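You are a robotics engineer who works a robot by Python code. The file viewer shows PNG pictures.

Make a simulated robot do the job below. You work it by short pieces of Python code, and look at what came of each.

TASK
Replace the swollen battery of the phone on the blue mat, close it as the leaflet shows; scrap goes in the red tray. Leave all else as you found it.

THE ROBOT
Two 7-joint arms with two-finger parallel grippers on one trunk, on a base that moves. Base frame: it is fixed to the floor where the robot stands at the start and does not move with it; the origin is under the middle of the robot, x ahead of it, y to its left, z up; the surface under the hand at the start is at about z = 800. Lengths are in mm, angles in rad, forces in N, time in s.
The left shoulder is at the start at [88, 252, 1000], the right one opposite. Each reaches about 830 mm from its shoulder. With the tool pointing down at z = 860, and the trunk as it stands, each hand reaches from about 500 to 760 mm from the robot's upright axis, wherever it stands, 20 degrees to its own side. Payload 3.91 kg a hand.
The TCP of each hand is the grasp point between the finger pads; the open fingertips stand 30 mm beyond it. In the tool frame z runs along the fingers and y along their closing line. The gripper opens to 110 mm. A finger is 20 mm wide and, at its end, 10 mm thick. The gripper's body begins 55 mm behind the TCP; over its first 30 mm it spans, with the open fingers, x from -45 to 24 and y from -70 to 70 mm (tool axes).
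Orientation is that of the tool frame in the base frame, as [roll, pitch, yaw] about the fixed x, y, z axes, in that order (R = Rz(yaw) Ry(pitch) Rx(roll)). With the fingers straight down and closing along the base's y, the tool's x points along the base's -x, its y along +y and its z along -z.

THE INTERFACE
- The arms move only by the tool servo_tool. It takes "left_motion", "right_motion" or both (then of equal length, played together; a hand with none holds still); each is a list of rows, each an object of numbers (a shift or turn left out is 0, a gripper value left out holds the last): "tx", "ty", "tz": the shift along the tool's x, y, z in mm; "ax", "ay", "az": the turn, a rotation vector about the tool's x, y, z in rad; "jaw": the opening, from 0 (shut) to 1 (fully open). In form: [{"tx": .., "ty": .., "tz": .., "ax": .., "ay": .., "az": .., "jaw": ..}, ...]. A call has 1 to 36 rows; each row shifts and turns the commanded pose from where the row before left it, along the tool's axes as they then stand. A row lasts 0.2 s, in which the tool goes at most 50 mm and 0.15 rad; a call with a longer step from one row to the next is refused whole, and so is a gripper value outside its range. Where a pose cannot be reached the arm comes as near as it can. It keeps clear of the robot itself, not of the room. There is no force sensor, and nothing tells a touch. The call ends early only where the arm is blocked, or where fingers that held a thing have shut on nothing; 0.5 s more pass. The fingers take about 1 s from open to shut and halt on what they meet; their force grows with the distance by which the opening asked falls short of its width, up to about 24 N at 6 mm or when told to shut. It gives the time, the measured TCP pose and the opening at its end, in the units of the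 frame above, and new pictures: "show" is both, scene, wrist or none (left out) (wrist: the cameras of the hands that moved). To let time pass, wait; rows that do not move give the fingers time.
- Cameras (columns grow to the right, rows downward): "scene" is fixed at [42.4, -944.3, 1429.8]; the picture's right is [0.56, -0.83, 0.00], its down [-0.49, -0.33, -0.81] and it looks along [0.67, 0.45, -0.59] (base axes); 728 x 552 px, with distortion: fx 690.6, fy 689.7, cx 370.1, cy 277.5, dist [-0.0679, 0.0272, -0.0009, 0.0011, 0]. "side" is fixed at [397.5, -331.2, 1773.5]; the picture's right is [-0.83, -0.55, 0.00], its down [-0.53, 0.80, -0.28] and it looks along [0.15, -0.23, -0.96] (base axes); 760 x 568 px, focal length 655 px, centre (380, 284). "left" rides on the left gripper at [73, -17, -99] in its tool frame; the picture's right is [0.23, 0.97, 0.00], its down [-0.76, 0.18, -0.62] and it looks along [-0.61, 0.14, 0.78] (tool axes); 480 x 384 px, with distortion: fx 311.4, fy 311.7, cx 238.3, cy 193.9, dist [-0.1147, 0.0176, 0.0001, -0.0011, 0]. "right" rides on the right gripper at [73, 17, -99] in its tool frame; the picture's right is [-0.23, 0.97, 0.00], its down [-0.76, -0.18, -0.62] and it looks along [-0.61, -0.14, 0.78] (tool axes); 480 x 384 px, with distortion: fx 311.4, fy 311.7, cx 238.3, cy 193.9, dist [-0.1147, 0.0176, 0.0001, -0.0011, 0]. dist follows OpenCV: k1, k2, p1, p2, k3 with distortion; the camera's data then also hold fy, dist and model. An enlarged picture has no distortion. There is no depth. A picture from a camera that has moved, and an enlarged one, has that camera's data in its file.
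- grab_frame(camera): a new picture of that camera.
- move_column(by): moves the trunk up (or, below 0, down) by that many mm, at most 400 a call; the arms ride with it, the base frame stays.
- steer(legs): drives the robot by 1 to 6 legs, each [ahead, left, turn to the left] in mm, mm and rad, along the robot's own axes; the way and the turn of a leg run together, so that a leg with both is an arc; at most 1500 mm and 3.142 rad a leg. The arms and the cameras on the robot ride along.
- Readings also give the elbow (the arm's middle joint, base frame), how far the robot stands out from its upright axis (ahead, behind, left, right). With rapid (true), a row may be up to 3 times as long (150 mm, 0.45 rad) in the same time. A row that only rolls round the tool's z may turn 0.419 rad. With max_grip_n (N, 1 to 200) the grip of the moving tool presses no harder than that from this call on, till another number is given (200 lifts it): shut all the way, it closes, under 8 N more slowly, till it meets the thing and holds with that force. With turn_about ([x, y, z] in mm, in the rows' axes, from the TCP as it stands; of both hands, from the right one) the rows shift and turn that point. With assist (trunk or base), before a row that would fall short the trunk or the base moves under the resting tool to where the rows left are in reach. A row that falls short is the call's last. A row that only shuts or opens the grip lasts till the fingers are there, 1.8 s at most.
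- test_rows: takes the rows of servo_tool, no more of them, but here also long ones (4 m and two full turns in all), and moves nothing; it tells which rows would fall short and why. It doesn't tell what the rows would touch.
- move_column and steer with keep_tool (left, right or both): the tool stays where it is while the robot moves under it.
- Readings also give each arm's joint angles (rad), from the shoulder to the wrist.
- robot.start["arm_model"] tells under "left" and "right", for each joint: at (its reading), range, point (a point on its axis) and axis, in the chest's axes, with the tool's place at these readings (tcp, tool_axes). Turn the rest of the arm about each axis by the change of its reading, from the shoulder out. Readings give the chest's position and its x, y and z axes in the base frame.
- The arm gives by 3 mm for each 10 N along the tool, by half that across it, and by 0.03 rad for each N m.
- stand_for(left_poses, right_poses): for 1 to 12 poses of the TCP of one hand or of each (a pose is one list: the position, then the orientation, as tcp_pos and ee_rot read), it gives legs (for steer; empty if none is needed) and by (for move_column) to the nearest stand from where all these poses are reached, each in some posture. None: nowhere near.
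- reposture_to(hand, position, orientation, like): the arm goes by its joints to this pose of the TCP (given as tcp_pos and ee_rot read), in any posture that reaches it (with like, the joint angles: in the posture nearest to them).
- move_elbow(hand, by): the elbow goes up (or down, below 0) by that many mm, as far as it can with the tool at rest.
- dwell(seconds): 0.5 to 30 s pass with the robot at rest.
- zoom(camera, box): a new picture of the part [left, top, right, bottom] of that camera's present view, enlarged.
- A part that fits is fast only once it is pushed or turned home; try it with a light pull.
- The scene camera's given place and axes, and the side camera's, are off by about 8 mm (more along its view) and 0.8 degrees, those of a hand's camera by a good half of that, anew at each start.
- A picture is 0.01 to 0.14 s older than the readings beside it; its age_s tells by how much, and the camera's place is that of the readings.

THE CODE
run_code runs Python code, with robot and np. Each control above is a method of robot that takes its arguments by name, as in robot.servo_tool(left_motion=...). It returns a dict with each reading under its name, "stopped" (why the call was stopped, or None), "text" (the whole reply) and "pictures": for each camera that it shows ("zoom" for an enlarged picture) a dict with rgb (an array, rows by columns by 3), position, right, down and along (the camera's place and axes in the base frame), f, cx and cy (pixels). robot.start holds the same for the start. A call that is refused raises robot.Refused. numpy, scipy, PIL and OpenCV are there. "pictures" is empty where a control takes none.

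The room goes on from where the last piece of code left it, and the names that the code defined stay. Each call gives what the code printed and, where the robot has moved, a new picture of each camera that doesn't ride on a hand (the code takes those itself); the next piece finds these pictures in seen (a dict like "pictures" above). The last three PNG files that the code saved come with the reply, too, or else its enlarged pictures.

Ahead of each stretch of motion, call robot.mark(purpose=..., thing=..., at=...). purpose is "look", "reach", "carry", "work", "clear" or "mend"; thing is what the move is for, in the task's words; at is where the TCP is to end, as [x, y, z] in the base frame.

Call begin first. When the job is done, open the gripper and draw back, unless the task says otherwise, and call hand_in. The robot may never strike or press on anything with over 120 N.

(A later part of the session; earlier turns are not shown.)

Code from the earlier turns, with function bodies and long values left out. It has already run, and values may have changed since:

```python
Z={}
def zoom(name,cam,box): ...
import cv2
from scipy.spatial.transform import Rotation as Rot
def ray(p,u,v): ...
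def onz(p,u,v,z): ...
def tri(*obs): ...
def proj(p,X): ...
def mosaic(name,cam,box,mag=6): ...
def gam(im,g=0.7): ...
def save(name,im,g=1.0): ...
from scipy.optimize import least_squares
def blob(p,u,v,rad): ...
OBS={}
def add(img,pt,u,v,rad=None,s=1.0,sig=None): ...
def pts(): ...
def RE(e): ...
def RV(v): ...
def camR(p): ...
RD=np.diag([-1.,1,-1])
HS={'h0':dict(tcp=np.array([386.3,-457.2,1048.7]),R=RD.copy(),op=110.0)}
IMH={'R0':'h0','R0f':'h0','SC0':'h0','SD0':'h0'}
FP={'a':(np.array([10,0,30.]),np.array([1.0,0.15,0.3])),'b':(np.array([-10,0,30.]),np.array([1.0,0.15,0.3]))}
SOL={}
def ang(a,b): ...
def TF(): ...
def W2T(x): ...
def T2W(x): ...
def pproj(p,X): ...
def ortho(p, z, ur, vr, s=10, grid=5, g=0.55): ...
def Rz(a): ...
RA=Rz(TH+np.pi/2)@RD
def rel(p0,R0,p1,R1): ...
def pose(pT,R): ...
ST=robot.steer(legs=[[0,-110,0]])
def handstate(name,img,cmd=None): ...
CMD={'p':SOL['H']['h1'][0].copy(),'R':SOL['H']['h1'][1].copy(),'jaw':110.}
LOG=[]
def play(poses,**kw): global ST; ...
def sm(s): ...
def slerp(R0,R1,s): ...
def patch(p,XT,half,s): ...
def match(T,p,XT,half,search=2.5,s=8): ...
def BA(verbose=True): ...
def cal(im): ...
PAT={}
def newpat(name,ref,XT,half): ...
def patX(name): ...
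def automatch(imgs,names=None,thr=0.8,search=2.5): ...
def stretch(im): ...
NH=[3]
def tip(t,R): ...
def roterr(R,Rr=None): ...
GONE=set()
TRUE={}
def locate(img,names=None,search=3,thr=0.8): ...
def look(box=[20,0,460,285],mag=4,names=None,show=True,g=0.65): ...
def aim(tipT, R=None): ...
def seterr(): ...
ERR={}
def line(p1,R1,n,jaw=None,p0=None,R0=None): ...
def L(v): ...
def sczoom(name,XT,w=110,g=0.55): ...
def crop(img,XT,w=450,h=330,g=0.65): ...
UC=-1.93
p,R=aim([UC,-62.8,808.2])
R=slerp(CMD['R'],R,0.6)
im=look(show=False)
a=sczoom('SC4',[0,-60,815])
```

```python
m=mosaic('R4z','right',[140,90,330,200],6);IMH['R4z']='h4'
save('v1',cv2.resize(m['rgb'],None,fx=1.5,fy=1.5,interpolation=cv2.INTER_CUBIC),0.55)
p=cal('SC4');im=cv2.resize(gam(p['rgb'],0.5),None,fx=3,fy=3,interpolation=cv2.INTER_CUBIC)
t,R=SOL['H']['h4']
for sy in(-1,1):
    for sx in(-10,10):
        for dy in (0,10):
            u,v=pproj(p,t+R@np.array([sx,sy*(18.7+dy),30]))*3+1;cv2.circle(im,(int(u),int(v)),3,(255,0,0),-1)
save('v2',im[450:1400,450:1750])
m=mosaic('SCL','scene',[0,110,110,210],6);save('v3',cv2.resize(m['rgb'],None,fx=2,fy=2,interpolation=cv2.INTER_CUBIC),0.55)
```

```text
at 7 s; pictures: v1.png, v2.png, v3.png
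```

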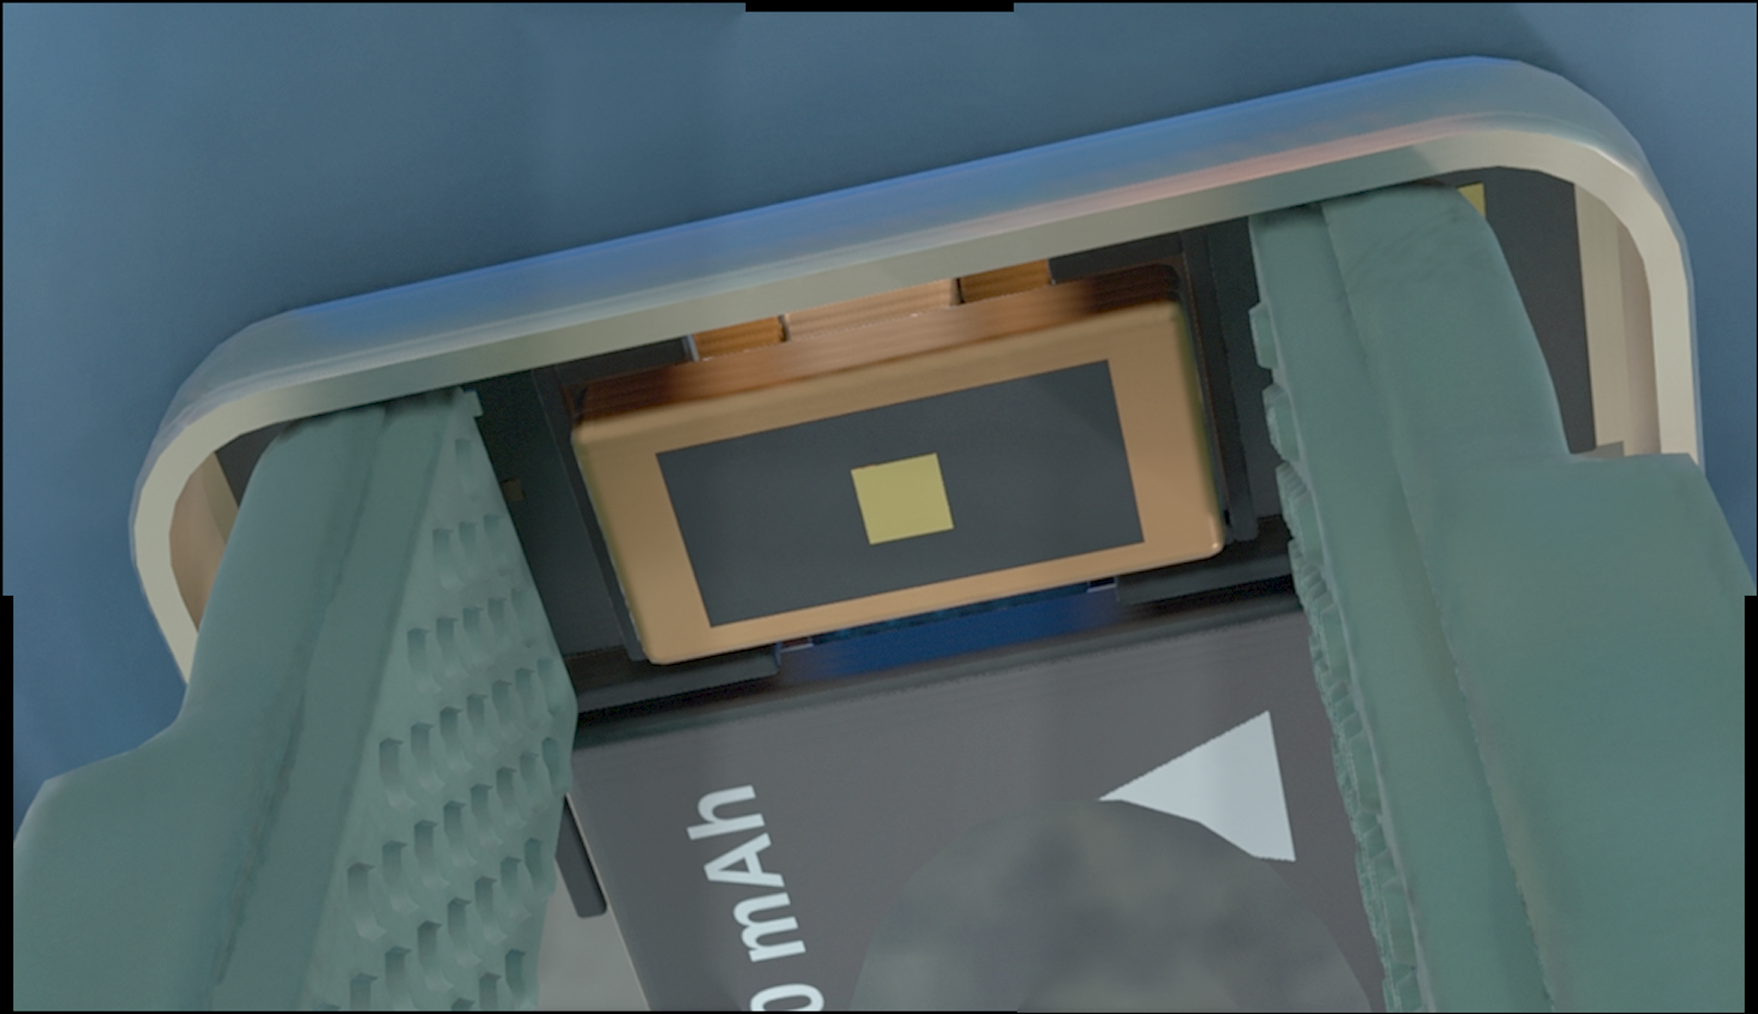

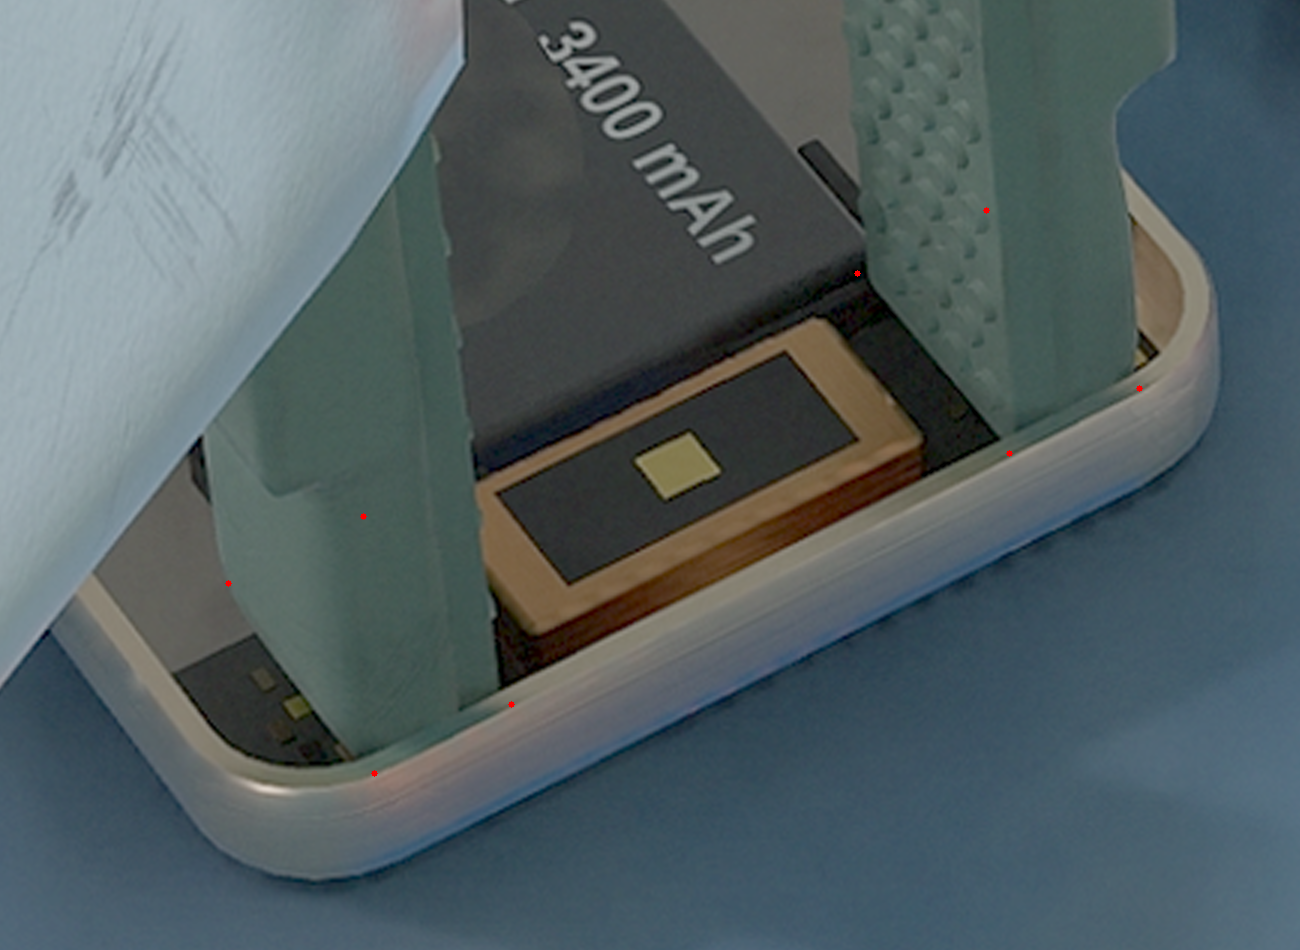

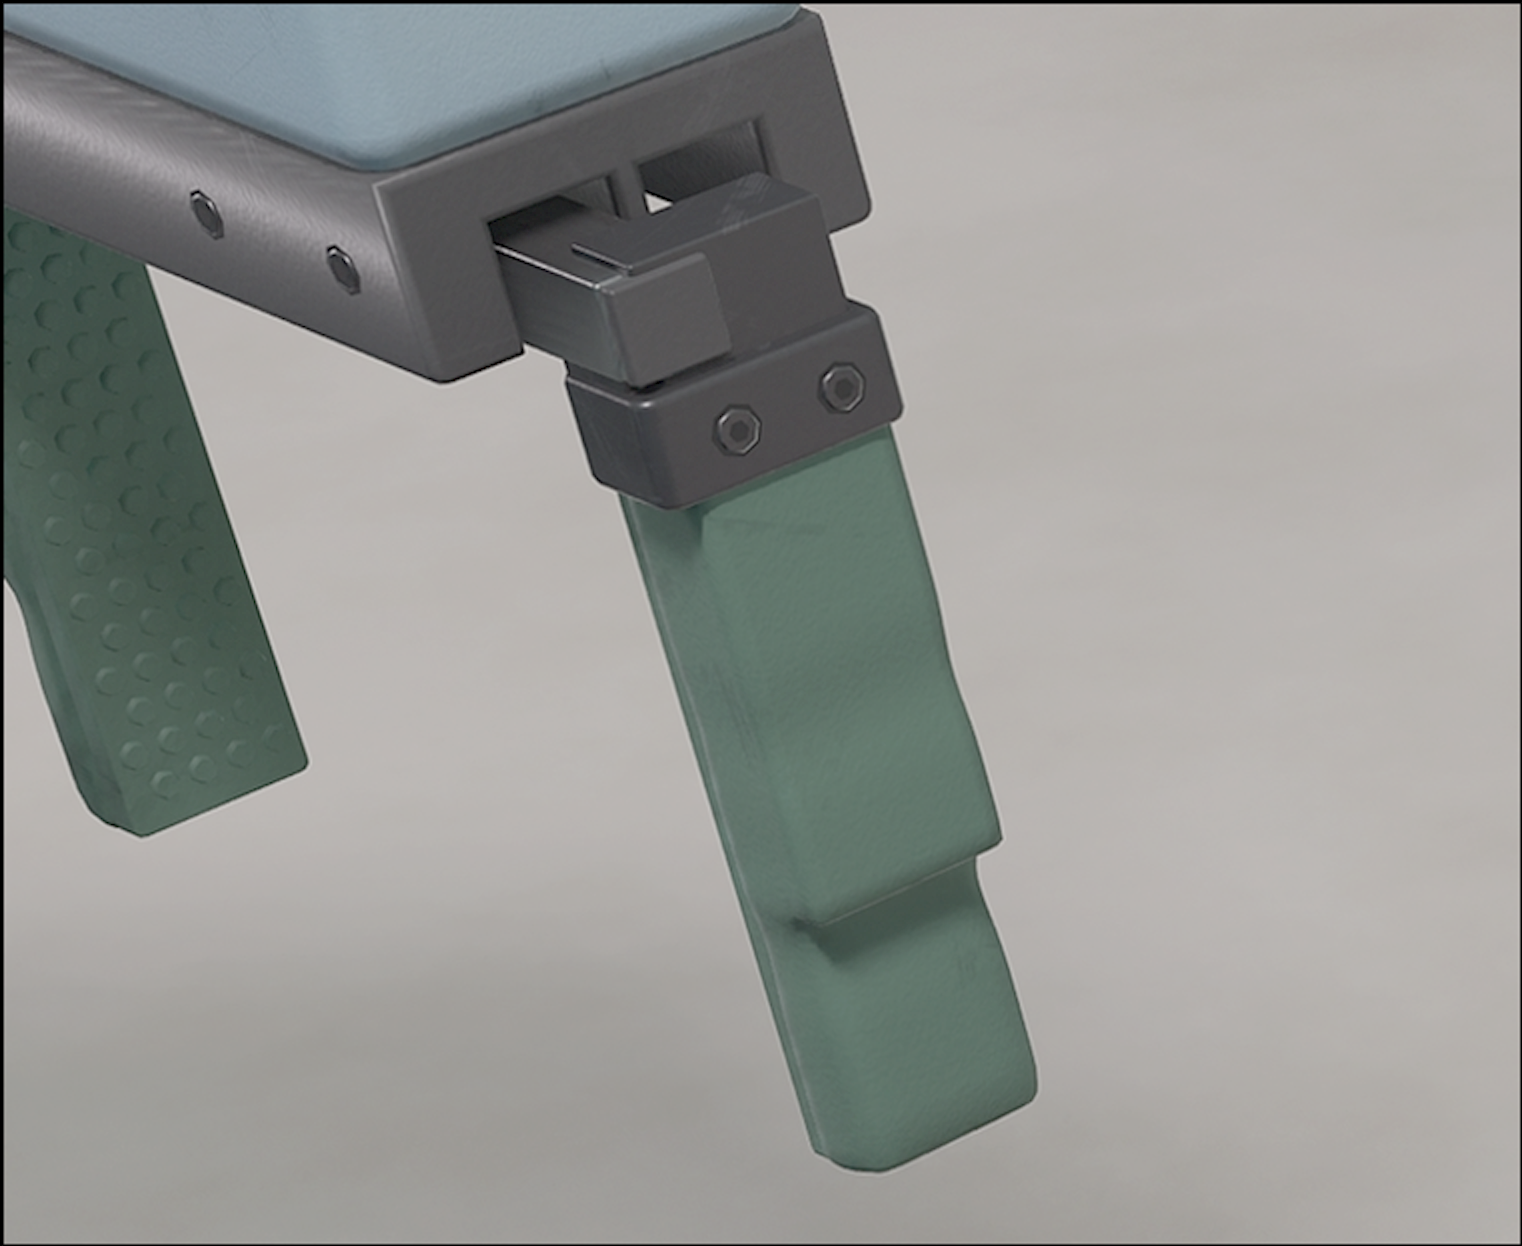

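```python
def padview(img,op,sy=-1,dy=0.45,s=14):
    p=cal(img);t,R=SOL['H'][IMH[img]]
    xs=np.arange(-14,14,1/s);zs=np.arange(0,35,1/s);XX,ZZ=np.meshgrid(xs,zs)
    P=t+np.stack([XX,np.full_like(XX,sy*(op/2+dy)),ZZ],-1)@R.T
    uv=pproj(p,P).astype(np.float32);im=cv2.remap(p['rgb'],uv[...,0],uv[...,1],cv2.INTER_CUBIC)
    c=np.median(im[100:300,100:300]);im=np.clip((im.astype(float)-c)/c*260+130,0,255).astype(np.uint8).copy()
    for x in range(-10,11,5):
        for z in range(0,35,5): cv2.circle(im,(int((x+14)*s),int(z*s)),2,(255,0,0),-1)
    return im
save('v1',np.vstack([np.hstack([padview('R0',110),padview('R2w',37.1),padview('SC2',37.1)]),np.hstack([padview('R1',110,1),padview('R4z',36.95),padview('SC4',36.95)])]))
```

```text
at 7 s; pictures: v1.png
```

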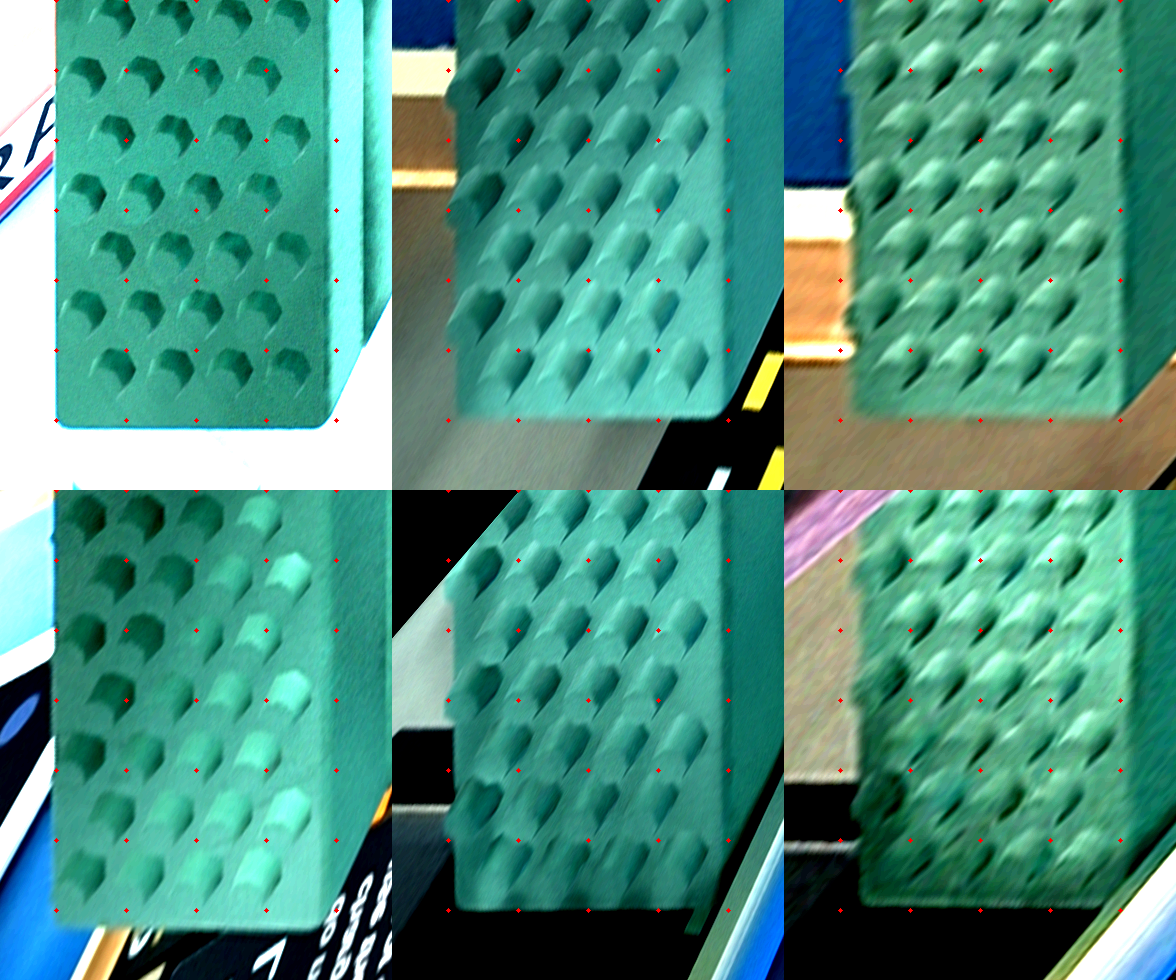

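```python
for k in [k for k in OBS if k[1][0]=='F']: del OBS[k]
def padobs(img,op,sy,xl,xr,z,sig=1.0):
    p=cal(img);t,R=SOL['H'][IMH[img]]
    for n,x in(('a',xr),('b',xl)):
        u,v=pproj(p,t+R@np.array([x,sy*(op/2+0.45),z]));OBS[img,'F'+('m' if sy<0 else 'p')+n]=(u,v,sig)
padobs('R0',110,-1,-10.0,9.5,30.57);padobs('R1',110,1,-10.2,9.45,31.3);padobs('R2w',37.1,-1,-9.43,9.8,29.8);padobs('R4z',36.95,-1,-9.5,9.75,30.0)
padobs('SC2',37.1,-1,-9.07,10.15,29.7);padobs('SC4',36.95,-1,-8.7,10.35,29.7)
add('R2','Fpa',938,526,sig=1.5)
for f in 'ab': FP[f]=(FP[f][0]*[1,0,1]+[0,0.45,0],np.array([1.0,0.4,0.3]))
for h in('h2','h3','h4'): HS[h]['sig']=[0.6,0.6,0.6,1,1,1,0.15]
BA()
def rep(names): print('; '.join('%s %s'%(p,W2T(SOL['X'][p])) for p in names))
rep(['gold','hn','hf','o0','b0','b4','r5','dt1','n0','midNL'])
for h in('h2','h3','h4'): print(h,W2T(tip(*SOL['H'][h])),roterr(SOL['H'][h][1]))
```

```text
n 315 rms 0.45069974690258635 cams
 [[-6.97 -1.34  6.46 -3.86 -6.95 -2.63]
 [-2.85  4.62 -2.95 -6.51 -4.81  6.  ]
 [-1.84  6.19 -1.24 -1.77  6.98 -2.34]]
dh
 [[-0.51  0.24  0.21  0.23 -0.17 -0.17 -0.01]
 [ 0.19  0.4  -0.16  0.08 -0.56  0.53  0.01]
 [-0.2   0.38 -0.2  -0.84  0.    0.1   0.  ]
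 [ 0.27 -0.49 -0.2  -0.32 -0.3  -0.27  0.  ]
 [ 0.28 -0.61  0.38  0.59  0.33 -0.19  0.03]]
{'a': array([ 9.75,  0.64, 29.98]), 'b': array([-9.74,  0.65, 29.98])}
gold [ -2.41 -62.89 811.96]; hn [-17.25  42.85 811.67]; hf [ 12.78  42.79 811.68]; o0 [ 11.86 -41.72 810.15]; b0 [ 23.87 -59.74 806.48]; b4 [ 24.75  45.   807.04]; r5 [-76.79 -14.68 803.2 ]; dt1 [ 77.92 -75.28 813.88]; n0 [ -14.93 -145.74  816.54]; midNL [  63.31 -136.03  810.3 ]
h2 [ -0.85 -61.63 832.67] [-4.55 -0.55 -0.93]
h3 [ -1.77 -63.29 809.39] [ 7.54  0.58 -0.98]
h4 [ -1.92 -63.2  809.54] [-3.27 -3.04 -0.38]
at 7 s; pictures: none, as the robot has not moved
```

```python
UC=-2.35
print(roterr(CMD['R']))
play(line(T2W([-2.9,-62.7,839.6]),CMD['R'],2))
im=look(show=False)
a=sczoom('SC5',[0,-60,815]);save('v1',crop(im,[UC,-60,810]));save('v2',a);print(LOG[-1][2])
```

```text
[-0.25  0.16  1.9 ]
t 7.7 rows 2 stopped None cmd [ -2.9 -62.7 839.6] read [ -1.82 -61.33 839.4 ] rot err mrad [-5.75 -1.76 -2.59] op 37.0
cam-tcp [ -3.09 -62.79 839.3 ] read [ -1.82 -61.33 839.4 ] op 37.0
R5
marks ['o0', 'o1', 'o3', 'r4', 'd0', 'dt1', 'dt2'] err px [0.1 0.2 0.1 0.1 0.1 0.2 0.1]
TRUE tcp [ -2.4  -62.52 839.55] tip [ -2.39 -62.67 809.55] rot [-5.07 -0.29  0.11] true-cmd [ 0.5   0.18 -0.05]
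[0.075, 1.958, 0.435, 2.007, 1.81, -1.309, -0.637]
at 8 s; pictures: scene, side, v1.png, v2.png
```

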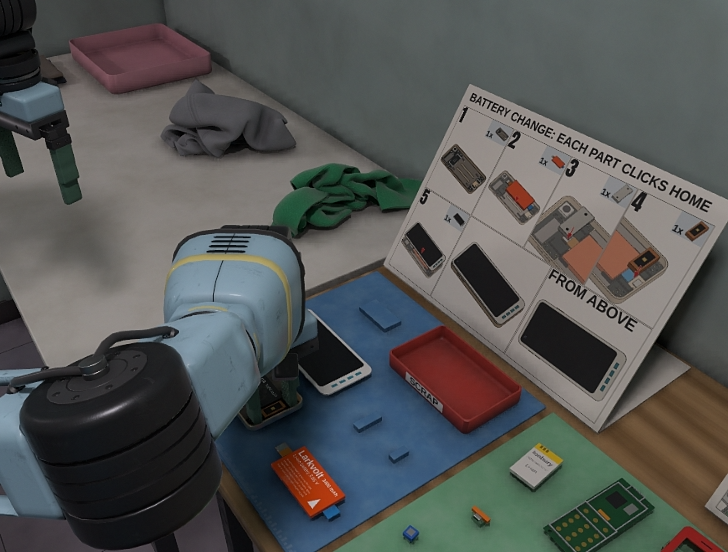

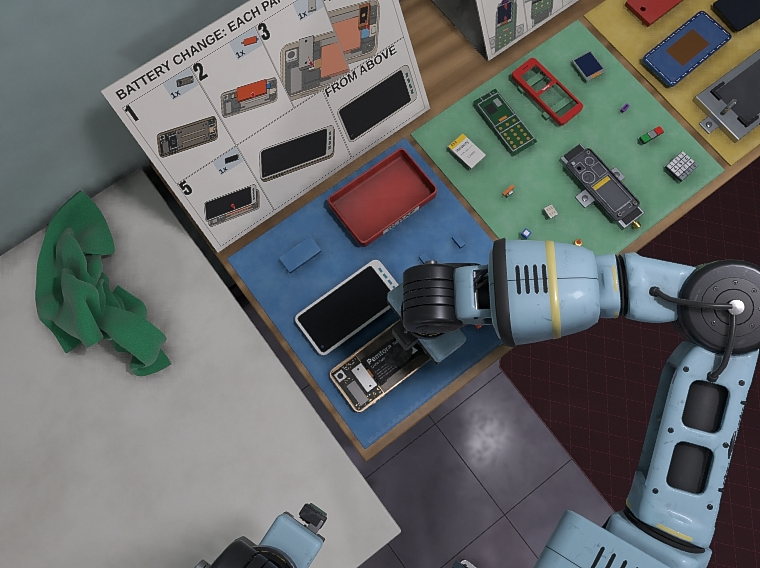

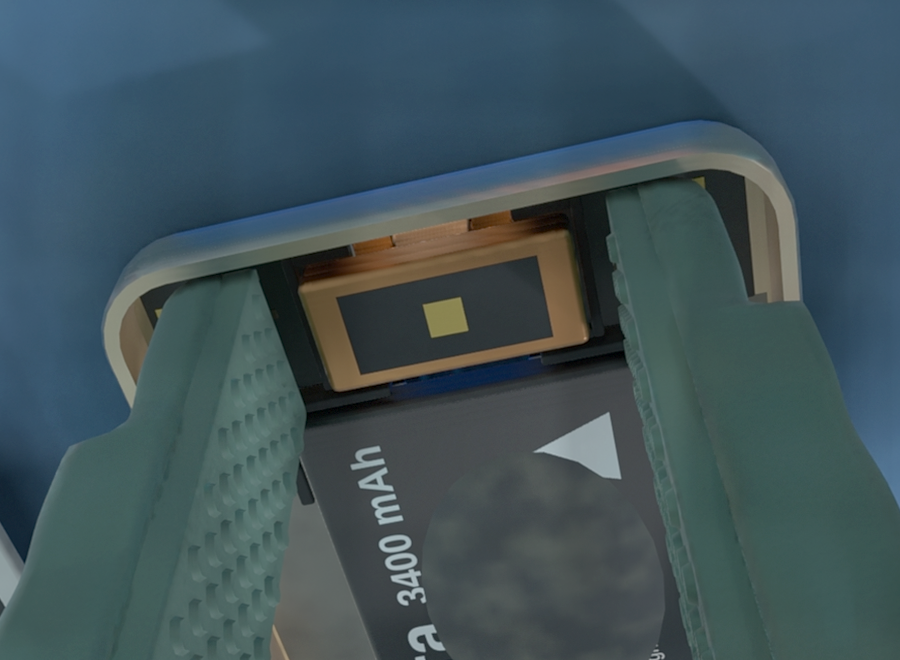

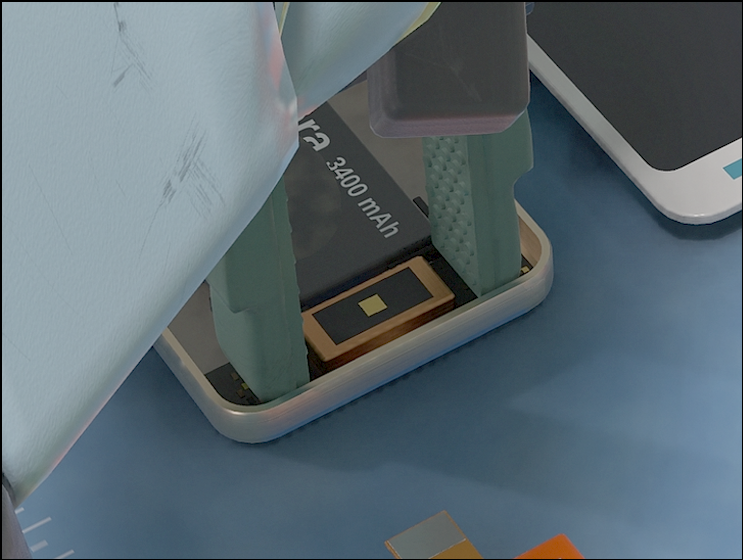

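```python
p=T2W([-2.9,-62.7,838.7])
play([(p,CMD['R'],None),(p,CMD['R'],0)],max_grip_n=16)
im=look(show=False)
a=sczoom('SC6',[0,-60,815]);save('v1',crop(im,[UC,-60,810]));save('v2',a);print(LOG[-1][2])
```

```text
t 8.7 rows 2 stopped None cmd [ -2.9 -62.7 838.7] read [ -1.92 -61.36 839.4 ] rot err mrad [-2.75 -0.76 -3.59] op 29.0
cam-tcp [ -3.26 -62.8  839.35] read [ -1.92 -61.36 839.4 ] op 29.0
R6
marks ['o0', 'o1', 'o3', 'r4', 'd0', 'dt1', 'dt2'] err px [0.2 0.2 0.2 0.  0.1 0.3 0.1]
TRUE tcp [ -2.45 -62.58 839.53] tip [ -2.46 -62.68 809.53] rot [-3.34  0.5  -0.55] true-cmd [0.45 0.12 0.83]
[0.075, 1.957, 0.436, 2.007, 1.812, -1.307, -0.637]
at 9 s; pictures: scene, side, v1.png, v2.png
```

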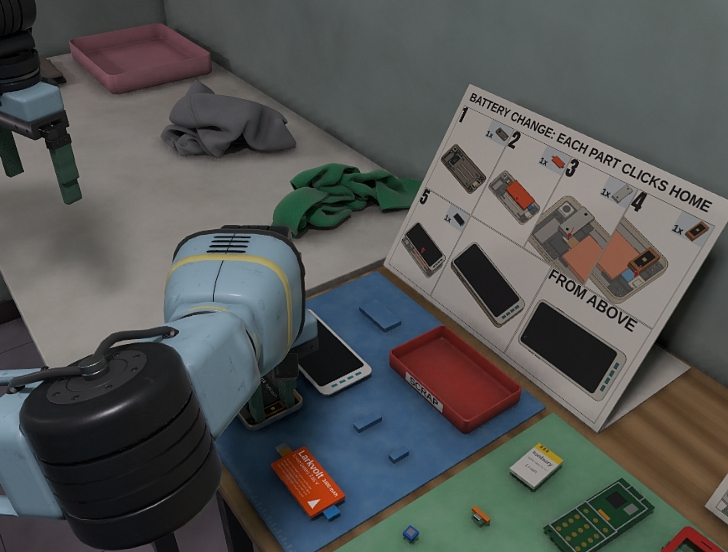

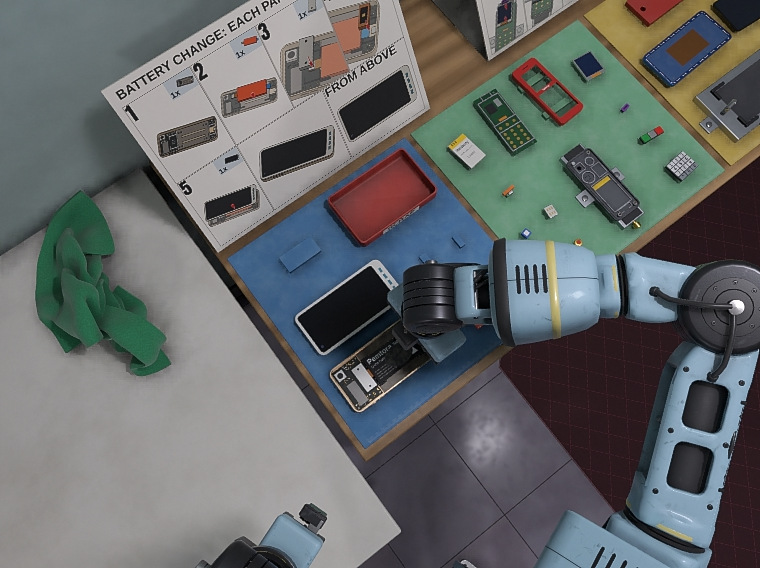

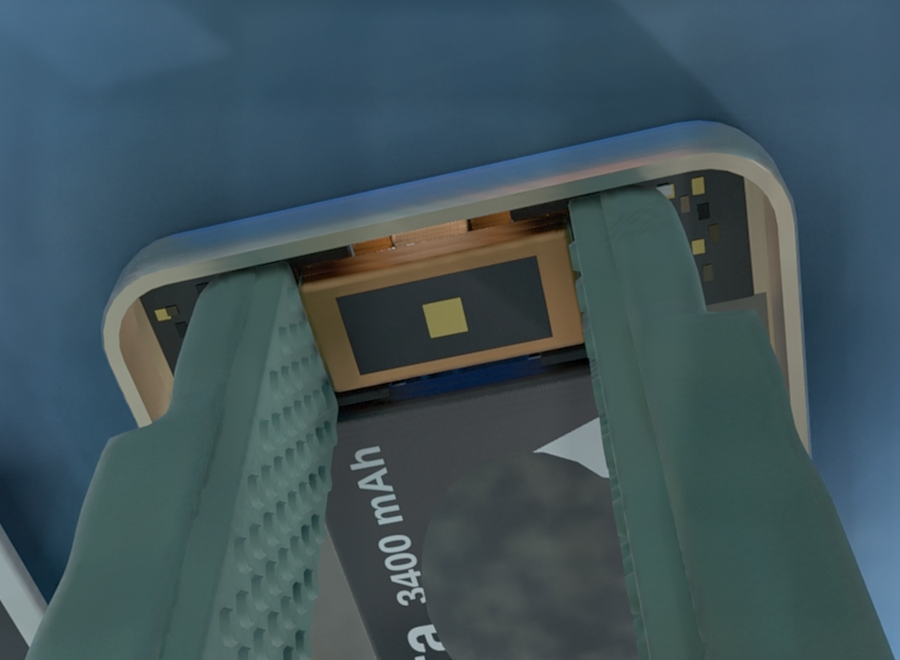

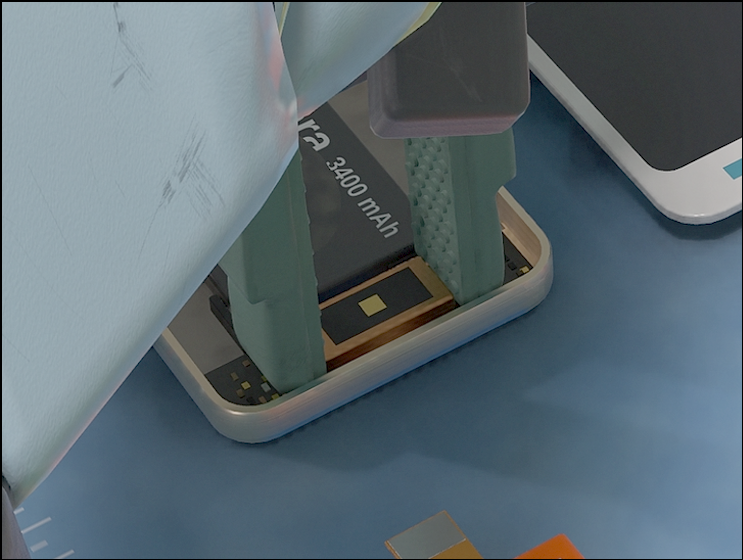

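```python
GR={'spk_home':dict(cmd=(CMD['p'].copy(),CMD['R'].copy()),true=(TRUE['p'].copy(),TRUE['R'].copy()),img=im)}
robot.mark(purpose='work',thing='speaker: pull it out of its seat',at=L(T2W([-2.4,-62.7,846])))
play(line(T2W([-2.9,-62.7,845.5]),CMD['R'],4))
im=look(show=False)
a=sczoom('SC7',[0,-60,815]);save('v1',crop(im,[UC,-60,810]));save('v2',a);print(LOG[-1][2])
```

```text
t 9.8 rows 4 stopped None cmd [ -2.9 -62.7 845.5] read [ -3.72 -62.85 844.4 ] rot err mrad [-6.75  0.43 -3.59] op 29.0
cam-tcp [ -3.76 -63.87 844.48] read [ -3.72 -62.85 844.4 ] op 29.0
R7
marks ['r4', 'd0', 'dt1', 'dt2'] err px [0.3 1.2 0.3 0.4]
TRUE tcp [ -3.06 -63.78 844.3 ] tip [ -3.07 -63.98 814.3 ] rot [-6.66  0.45 -0.8 ] true-cmd [-0.16 -1.08 -1.2 ]
[0.091, 1.953, 0.435, 2.009, 1.815, -1.325, -0.639]
at 10 s; pictures: scene, side, v1.png, v2.png
```

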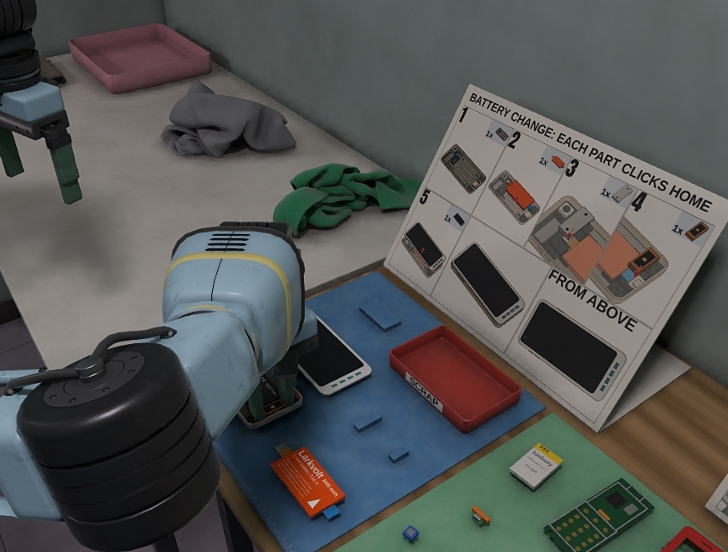

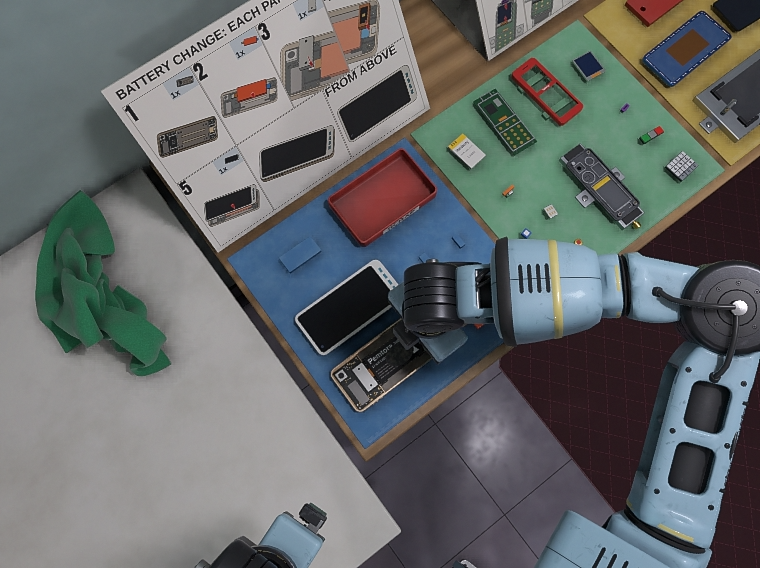

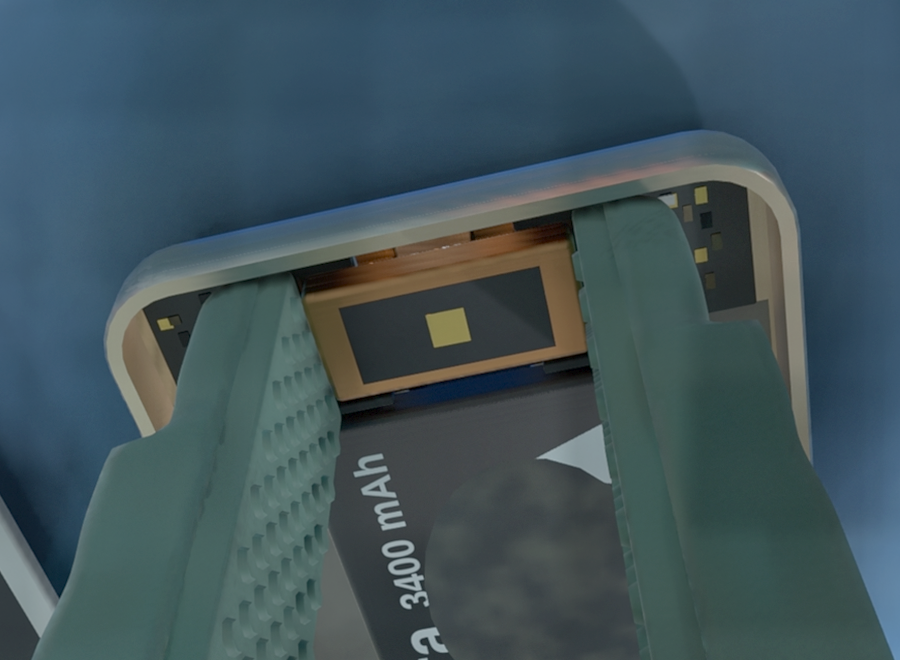

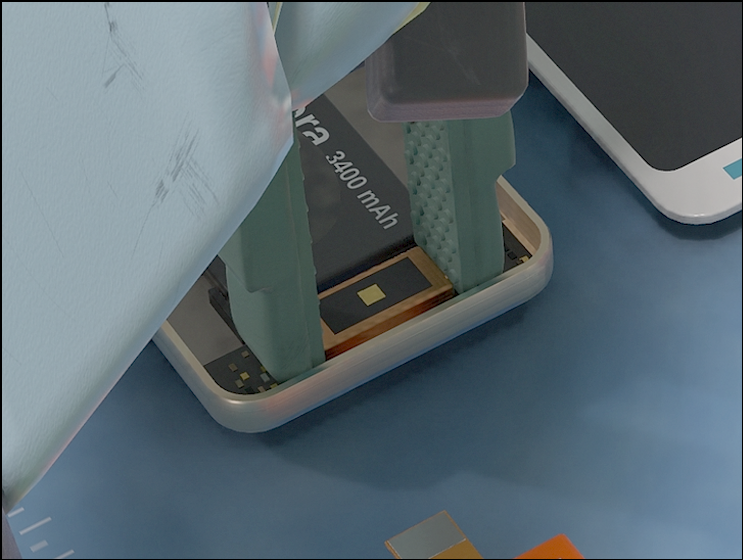

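```python
sd0=robot.start['pictures']['side']|{k:cal('SD0')[k] for k in('position','right','down','along')}
for q in [(170,362),(135,375),(165,335),(70,350),(115,230)]: print('cloth',W2T(onz(sd0,*q,815)))
def RL(e):
    e=np.radians(e);z=np.array([0,-np.cos(e),-np.sin(e)]);x=np.array([0,-np.sin(e),np.cos(e)]);return TF()@np.stack([x,np.cross(z,x),z],1)
def ltcp(edgeT,e): return T2W(edgeT)-RL(e)@np.array([-10,0,30.])
lp=robot.grab_frame(camera='left')['pictures']['left']
ML0=RD.T@camR(robot.start['pictures']['left']);
print(ST['left_tcp_pos'],ST['left_ee_rot'],lp['position']-RD@np.array([73,-17,-99]))
LC={'p':np.array([424.0,-192.4,1048.6]),'R':RE(ST['left_ee_rot']),'jaw':110}
for e in (30,35,40):
    P=[(LC['p'],LC['R'])]+[(ltcp(q,e),RL(e)) for q in[(UC,22,840),(UC,22,808),(UC,67,820),(UC,67,808)]]
    print(e,P[2][0],np.linalg.norm(Rot.from_matrix(LC['R'].T@RL(e)).as_rotvec()),robot.test_rows(left_motion=[rel(*P[i],*P[i+1]) for i in range(len(P)-1)])['text'])
zoom('a','scene',[120,170,400,440]);zoom('a','side',[320,220,520,420])
```

```text
cloth [187.16 256.58 815.  ]
cloth [201.68 307.4  815.  ]
cloth [225.88 240.97 815.  ]
cloth [290.95 364.33 815.  ]
cloth [413.75 214.46 815.  ]
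[423.9, -192.1, 1048.3] [3.141, 0.0, -3.14] [ 424.9 -191.3 1049.1]
30 [ 482.14 -425.7   831.66] 1.569434034426692 left hand would fall short: row 1, 2 (row 1: the arm would meet the robot's body; short by 152.0 mm and 0.785 rad; another posture of the arm reaches the last pose; with assist the robot looks for a place from which the rows are in reach)
35 [ 481.42 -427.72  833.4 ] 1.5202698195066586 left hand would fall short: row 1, 2 (row 1: the arm would meet the robot's body; short by 194.0 mm and 0.977 rad; another posture of the arm reaches the last pose; with assist the robot looks for a place from which the rows are in reach)
40 [ 480.66 -429.88  834.94] 1.4739101924473572 left hand would fall short: row 1, 2, 3, 4 (row 1: the arm would meet the robot's body; short by 192.0 mm and 0.925 rad; no clear posture reaches the last pose from here; it does with the base 100.0 mm ahead and 0.0 to the left; it does with the tool turned by [-0.052, -0.157, 0.192] rad about the base axes; with assist the robot looks for a place from which the rows are in reach)
a {'position': array([  42.4, -944.3, 1429.8]), 'right': array([ 0.56, -0.83,  0.  ]), 'down': array([-0.49, -0.33, -0.81]), 'along': array([ 0.67,  0.45, -0.59]), 'f': 1385.4, 'cx': 588.2, 'cy': 218.1, 'age_s': 0.088} (549, 728, 3)
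a {'position': array([ 397.5, -331.2, 1773.5]), 'right': array([-0.83, -0.55,  0.  ]), 'down': array([-0.53,  0.8 , -0.28]), 'along': array([ 0.15, -0.23, -0.96]), 'f': 1859.2, 'cx': 266.4, 'cy': 181.8, 'age_s': 0.052} (568, 760, 3)
at 10 s; pictures: scene, side, 312_zoom.png, 313_zoom.png
```

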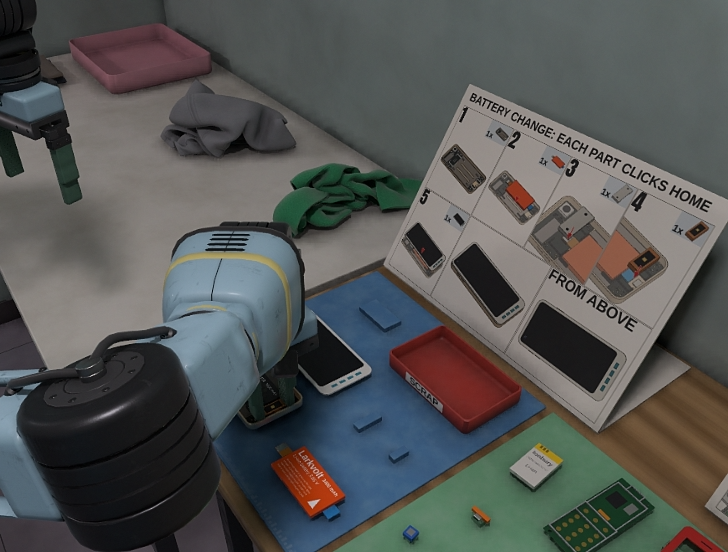

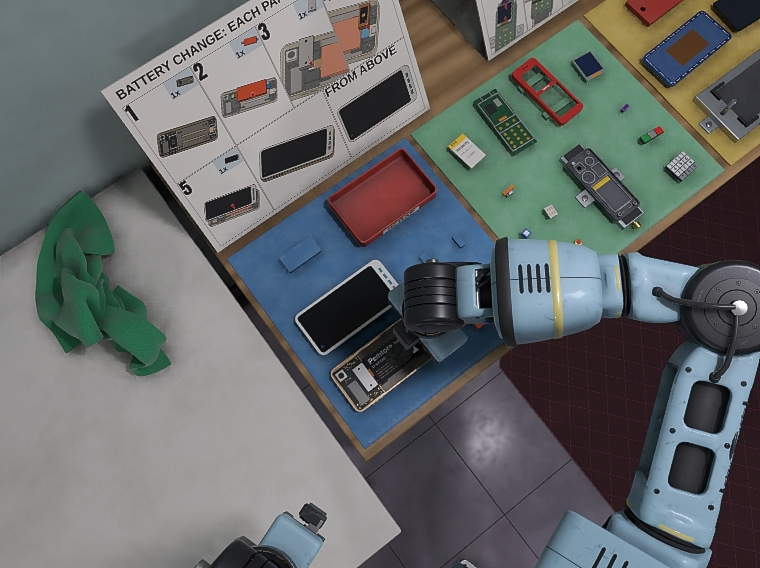

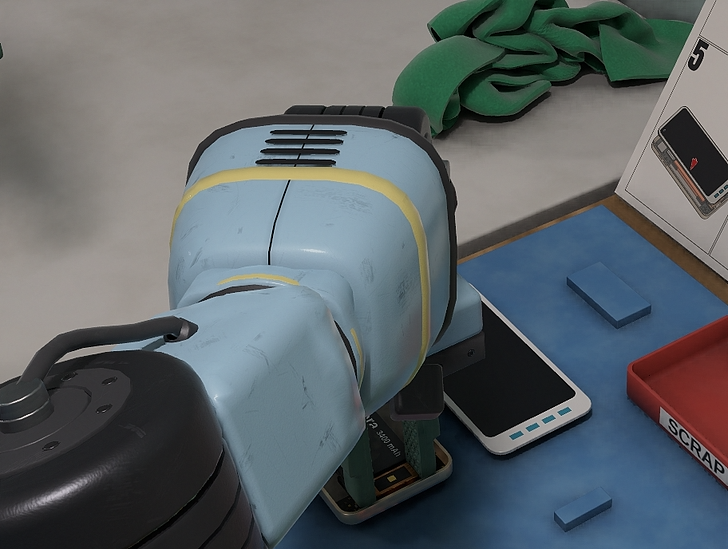

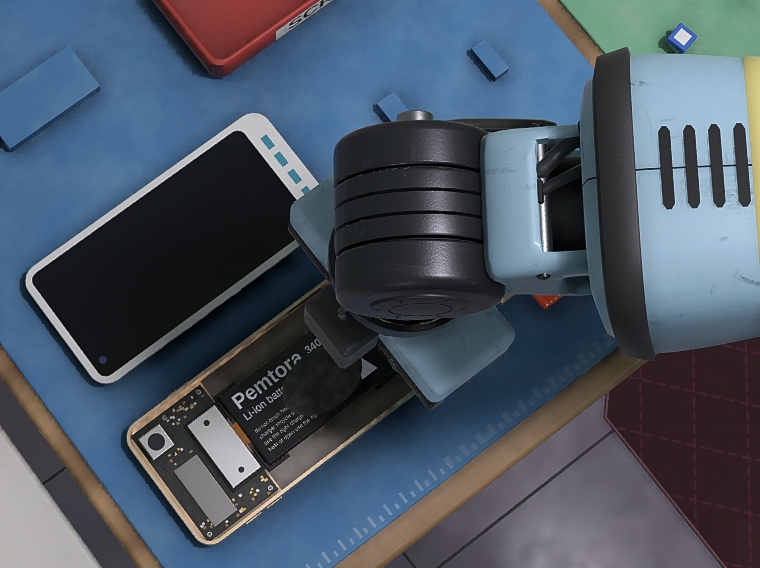

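```python
AM=robot.start['arm_model']
def fk(side,q,st=None):
    st=st or ST;m=AM[side];R=np.eye(3);t=np.zeros(3);P=[]
    for a,p,d in zip(np.array(m['axis']),np.array(m['point']),np.array(q)-m['at']):
        P.append(R@p+t);Ri=RV(a/np.linalg.norm(a)*d);t=t+R@(p-Ri@p);R=R@Ri
    C=np.array(st['chest axes']).T;c=np.array(st['chest position'])
    return c+C@(R@np.array(m['tcp'])+t),C@R@np.array(m['tool_axes']).T,np.array(P)@C.T+c
print(fk('left',ST['left_joint angles']));print(W2T(fk('right',ST['right_joint angles'])[0]),roterr(fk('right',ST['right_joint angles'])[1]))
def ik(side,p,R,q0,w=1.0):
    rg=np.array(AM[side]['range'])
    def res(q):
        t,Rr,_=fk(side,q);return np.concatenate([t-p,200*Rot.from_matrix(Rr@R.T).as_rotvec(),w*(q-q0)])
    o=least_squares(res,np.clip(q0,rg[:,0]+1e-3,rg[:,1]-1e-3),bounds=(rg[:,0],rg[:,1]));return o.x,np.linalg.norm(o.fun[:6])
q0=np.array(ST['left_joint angles'])
for e in (25,30,35):
    for v in (22,45,67):
        q,er=ik('left',ltcp((UC,v,812),e),RL(e),q0);P=fk('left',q)[2];print(e,v,q,round(er,1),'elbow',P[3],'wrist',P[5],np.linalg.norm(P[5]-P[1]))
def tl(P):
    P=[(LC['p'],LC['R'])]+P
    return robot.test_rows(left_motion=[rel(*P[i],*P[i+1]) for i in range(len(P)-1)])['text']
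for e in (22,30):
    print(e,tl([(ltcp(q,e),RL(e)) for q in[(UC,130,880),(UC,90,840),(UC,67,825),(UC,55,820),(UC,45,820),(UC,35,820),(UC,22,820),(UC,22,808)]]))
```

```text
(array([ 425.71, -192.46, 1049.08]), array([[-1., -0.,  0.],
       [-0.,  1.,  0.],
       [-0.,  0., -1.]]), array([[  88.23,   70.93, 1000.84],
       [  88.11,  140.93, 1000.85],
       [ 183.73,  131.7 , 1027.94],
       [ 401.09,   83.11, 1102.57],
       [ 428.87,   -3.61, 1150.28],
       [ 425.67, -192.61, 1239.1 ],
       [ 425.66, -192.57, 1184.07]]))
[ -2.03 -63.56 844.97] [-6.53 -0.68 -2.01]
25 22 [ 1.77 -0.38 -1.09  0.81  1.78 -1.03  2.06] 0.0 elbow [366.    -7.91 890.07] wrist [ 540.34 -261.49  914.  ] 611.5517623907926
25 45 [ 1.75 -0.32 -1.08  0.89  1.78 -1.04  2.08] 0.0 elbow [372.8  12.3 882.3] wrist [ 548.02 -239.81  914.  ] 603.3462366345566
25 67 [ 1.74 -0.26 -1.07  0.95  1.78 -1.06  2.09] 0.0 elbow [377.87  30.6  876.28] wrist [ 555.37 -219.08  914.  ] 596.2214904204518
30 22 [ 1.82 -0.4  -1.12  0.8   1.75 -1.05  2.12] 0.0 elbow [368.35 -13.47 904.54] wrist [ 537.13 -270.57  930.63] 613.0882755203912
30 45 [ 1.8  -0.33 -1.12  0.88  1.74 -1.07  2.14] 0.0 elbow [376.07   7.3  896.59] wrist [ 544.81 -248.89  930.63] 604.5374446689755
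30 67 [ 1.79 -0.27 -1.11  0.95  1.74 -1.09  2.15] 0.0 elbow [381.8   26.06 890.39] wrist [ 552.16 -228.16  930.63] 597.0721697128974
35 22 [ 1.95 -0.4  -1.32  0.77  1.93 -1.    2.15] 0.0 elbow [376.4 -15.4 936.8] wrist [ 533.41 -280.96  946.35] 615.8354070530639
35 45 [ 1.85 -0.35 -1.15  0.86  1.71 -1.1   2.2 ] 0.0 elbow [377.66   0.18 911.43] wrist [ 541.12 -259.3   946.35] 606.9396286693293
35 67 [ 1.84 -0.29 -1.14  0.93  1.7  -1.12  2.21] 0.0 elbow [384.27  19.48 904.97] wrist [ 548.47 -238.57  946.35] 599.0990507932122
22 left hand would fall short: row 7, 8 (row 7: the arm would meet the robot's body; short by 14.0 mm and 0.0 rad; no clear posture reaches the last pose from here; it does with the base 100.0 mm ahead and 0.0 to the left; it does with the tool turned by [-0.035, -0.087, 0.244] rad about the base axes; with assist the robot looks for a place from which the rows are in reach)
30 left hand would fall short: row 6, 7, 8 (row 6: the arm would meet the robot's body; short by 9.0 mm and 0.0 rad; no clear posture reaches the last pose from here; it does with the base 100.0 mm ahead and 0.0 to the left; it does with the tool turned by [-0.052, -0.122, 0.227] rad about the base axes; with assist the robot looks for a place from which the rows are in reach)
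at 10 s; pictures: scene, side
```

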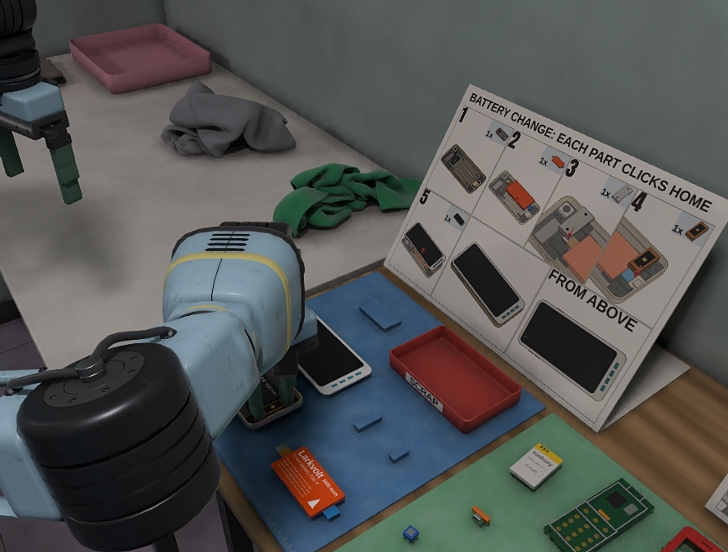

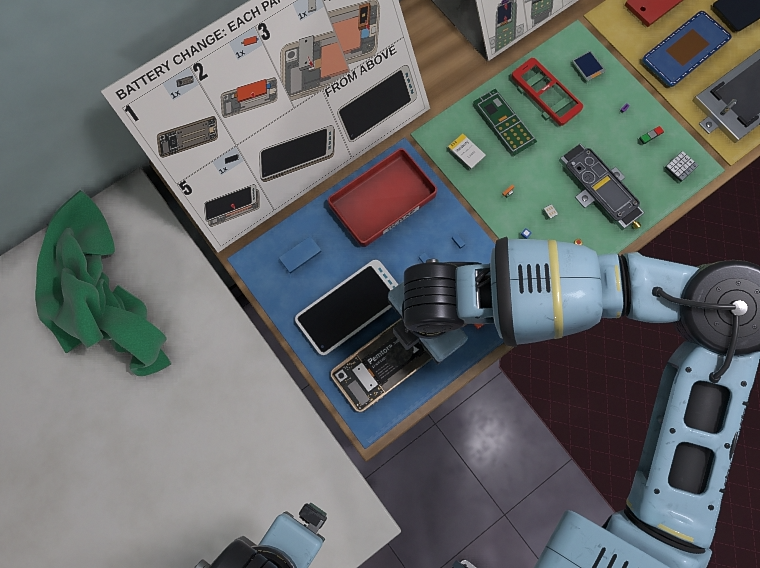

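```python
def RL(e,psi=0):
    e=np.radians(e);z=np.array([0,-np.cos(e),-np.sin(e)]);x=np.array([0,-np.sin(e),np.cos(e)]);return Rz(np.radians(psi))@TF()@np.stack([x,np.cross(z,x),z],1)
def ltcp(edgeT,e,psi): return T2W(edgeT)-RL(e,psi)@np.array([-10,0,30.])
def tb(PL,PR):
    PL=[(LC['p'],LC['R'])]+PL;PR=[(CMD['p'],CMD['R'])]+PR
    return robot.test_rows(left_motion=[rel(*PL[i],*PL[i+1]) for i in range(len(PL)-1)],right_motion=[rel(*PR[i],*PR[i+1]) for i in range(len(PR)-1)])['text']
for e,psi in [(22,35),(25,35),(28,35),(33,35),(45,35)]:
    q,er=ik('left',ltcp((UC,42,812),e,psi),RL(e,psi),q0);P=fk('left',q)[2];print(e,psi,q,round(er,1),'elbow',P[3],W2T(P[3]),'wrist',P[5])
    PL=[(ltcp(q,e,psi),RL(e,psi)) for q in[(UC-12,60,845),(UC,42,825),(UC,42,808)]];PR=[(CMD['p'],CMD['R'])]*3
    PR+=[(T2W(q),RA) for q in[(UC,-63,870),(UC,0,865),(UC,43,865),(UC,43,838)]];PL+=[PL[-1]]*4
    print(tb(PL,PR))
```

```text
22 35 [ 1.25 -0.37 -0.85  1.47  0.59 -0.97  2.87] 0.0 elbow [281.22   0.73 766.97] [-334.15  377.83  766.97] wrist [ 428.38 -233.62  903.67]
every row is in reach
25 35 [ 1.31 -0.36 -0.89  1.46  0.6  -1.    2.94] 0.0 elbow [294.44   2.83 777.23] [-322.39  384.22  777.23] wrist [ 429.74 -238.51  914.03]
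left hand would fall short: row 2, 3 (row 2: the arm would meet the robot's body; short by 26.0 mm and 0.017 rad; another posture of the arm reaches the last pose; with assist the robot looks for a place from which the rows are in reach)
28 35 [ 1.37 -0.35 -0.92  1.44  0.61 -1.04  3.  ] 0.0 elbow [307.31   4.31 788.87] [-310.75  389.92  788.87] wrist [ 431.24 -243.92  924.11]
left hand would fall short: row 1, 2, 3, 4, 5, 6, 7 (row 1: the arm would meet the robot's body; short by 5.0 mm and 0.035 rad; another posture of the arm reaches the last pose; with assist the robot looks for a place from which the rows are in reach)
33 35 [ 1.4  -0.4  -0.89  1.4   0.59 -1.14  3.  ] 0.0 elbow [309.87  -8.44 800.44] [-304.08  378.75  800.44] wrist [ 434.04 -254.03  940.2 ]
left hand would fall short: row 1, 2, 3, 4, 5, 6, 7 (row 1: the arm would meet the robot's body; short by 12.0 mm and 0.087 rad; another posture of the arm reaches the last pose; with assist the robot looks for a place from which the rows are in reach)
45 35 [ 1.58 -0.4  -0.95  1.27  0.75 -1.25  3.  ] 17.7 elbow [340.44 -11.09 843.14] [-274.38  386.47  843.14] wrist [ 453.77 -270.19  966.78]
left hand would fall short: row 1, 2, 3, 4, 5, 6, 7 (row 1: the arm would meet the robot's body; short by 31.0 mm and 0.227 rad; the last pose is in reach with the trunk moved by 50.0 mm; with assist the robot looks for a place from which the rows are in reach)
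at 10 s; pictures: scene, side
```

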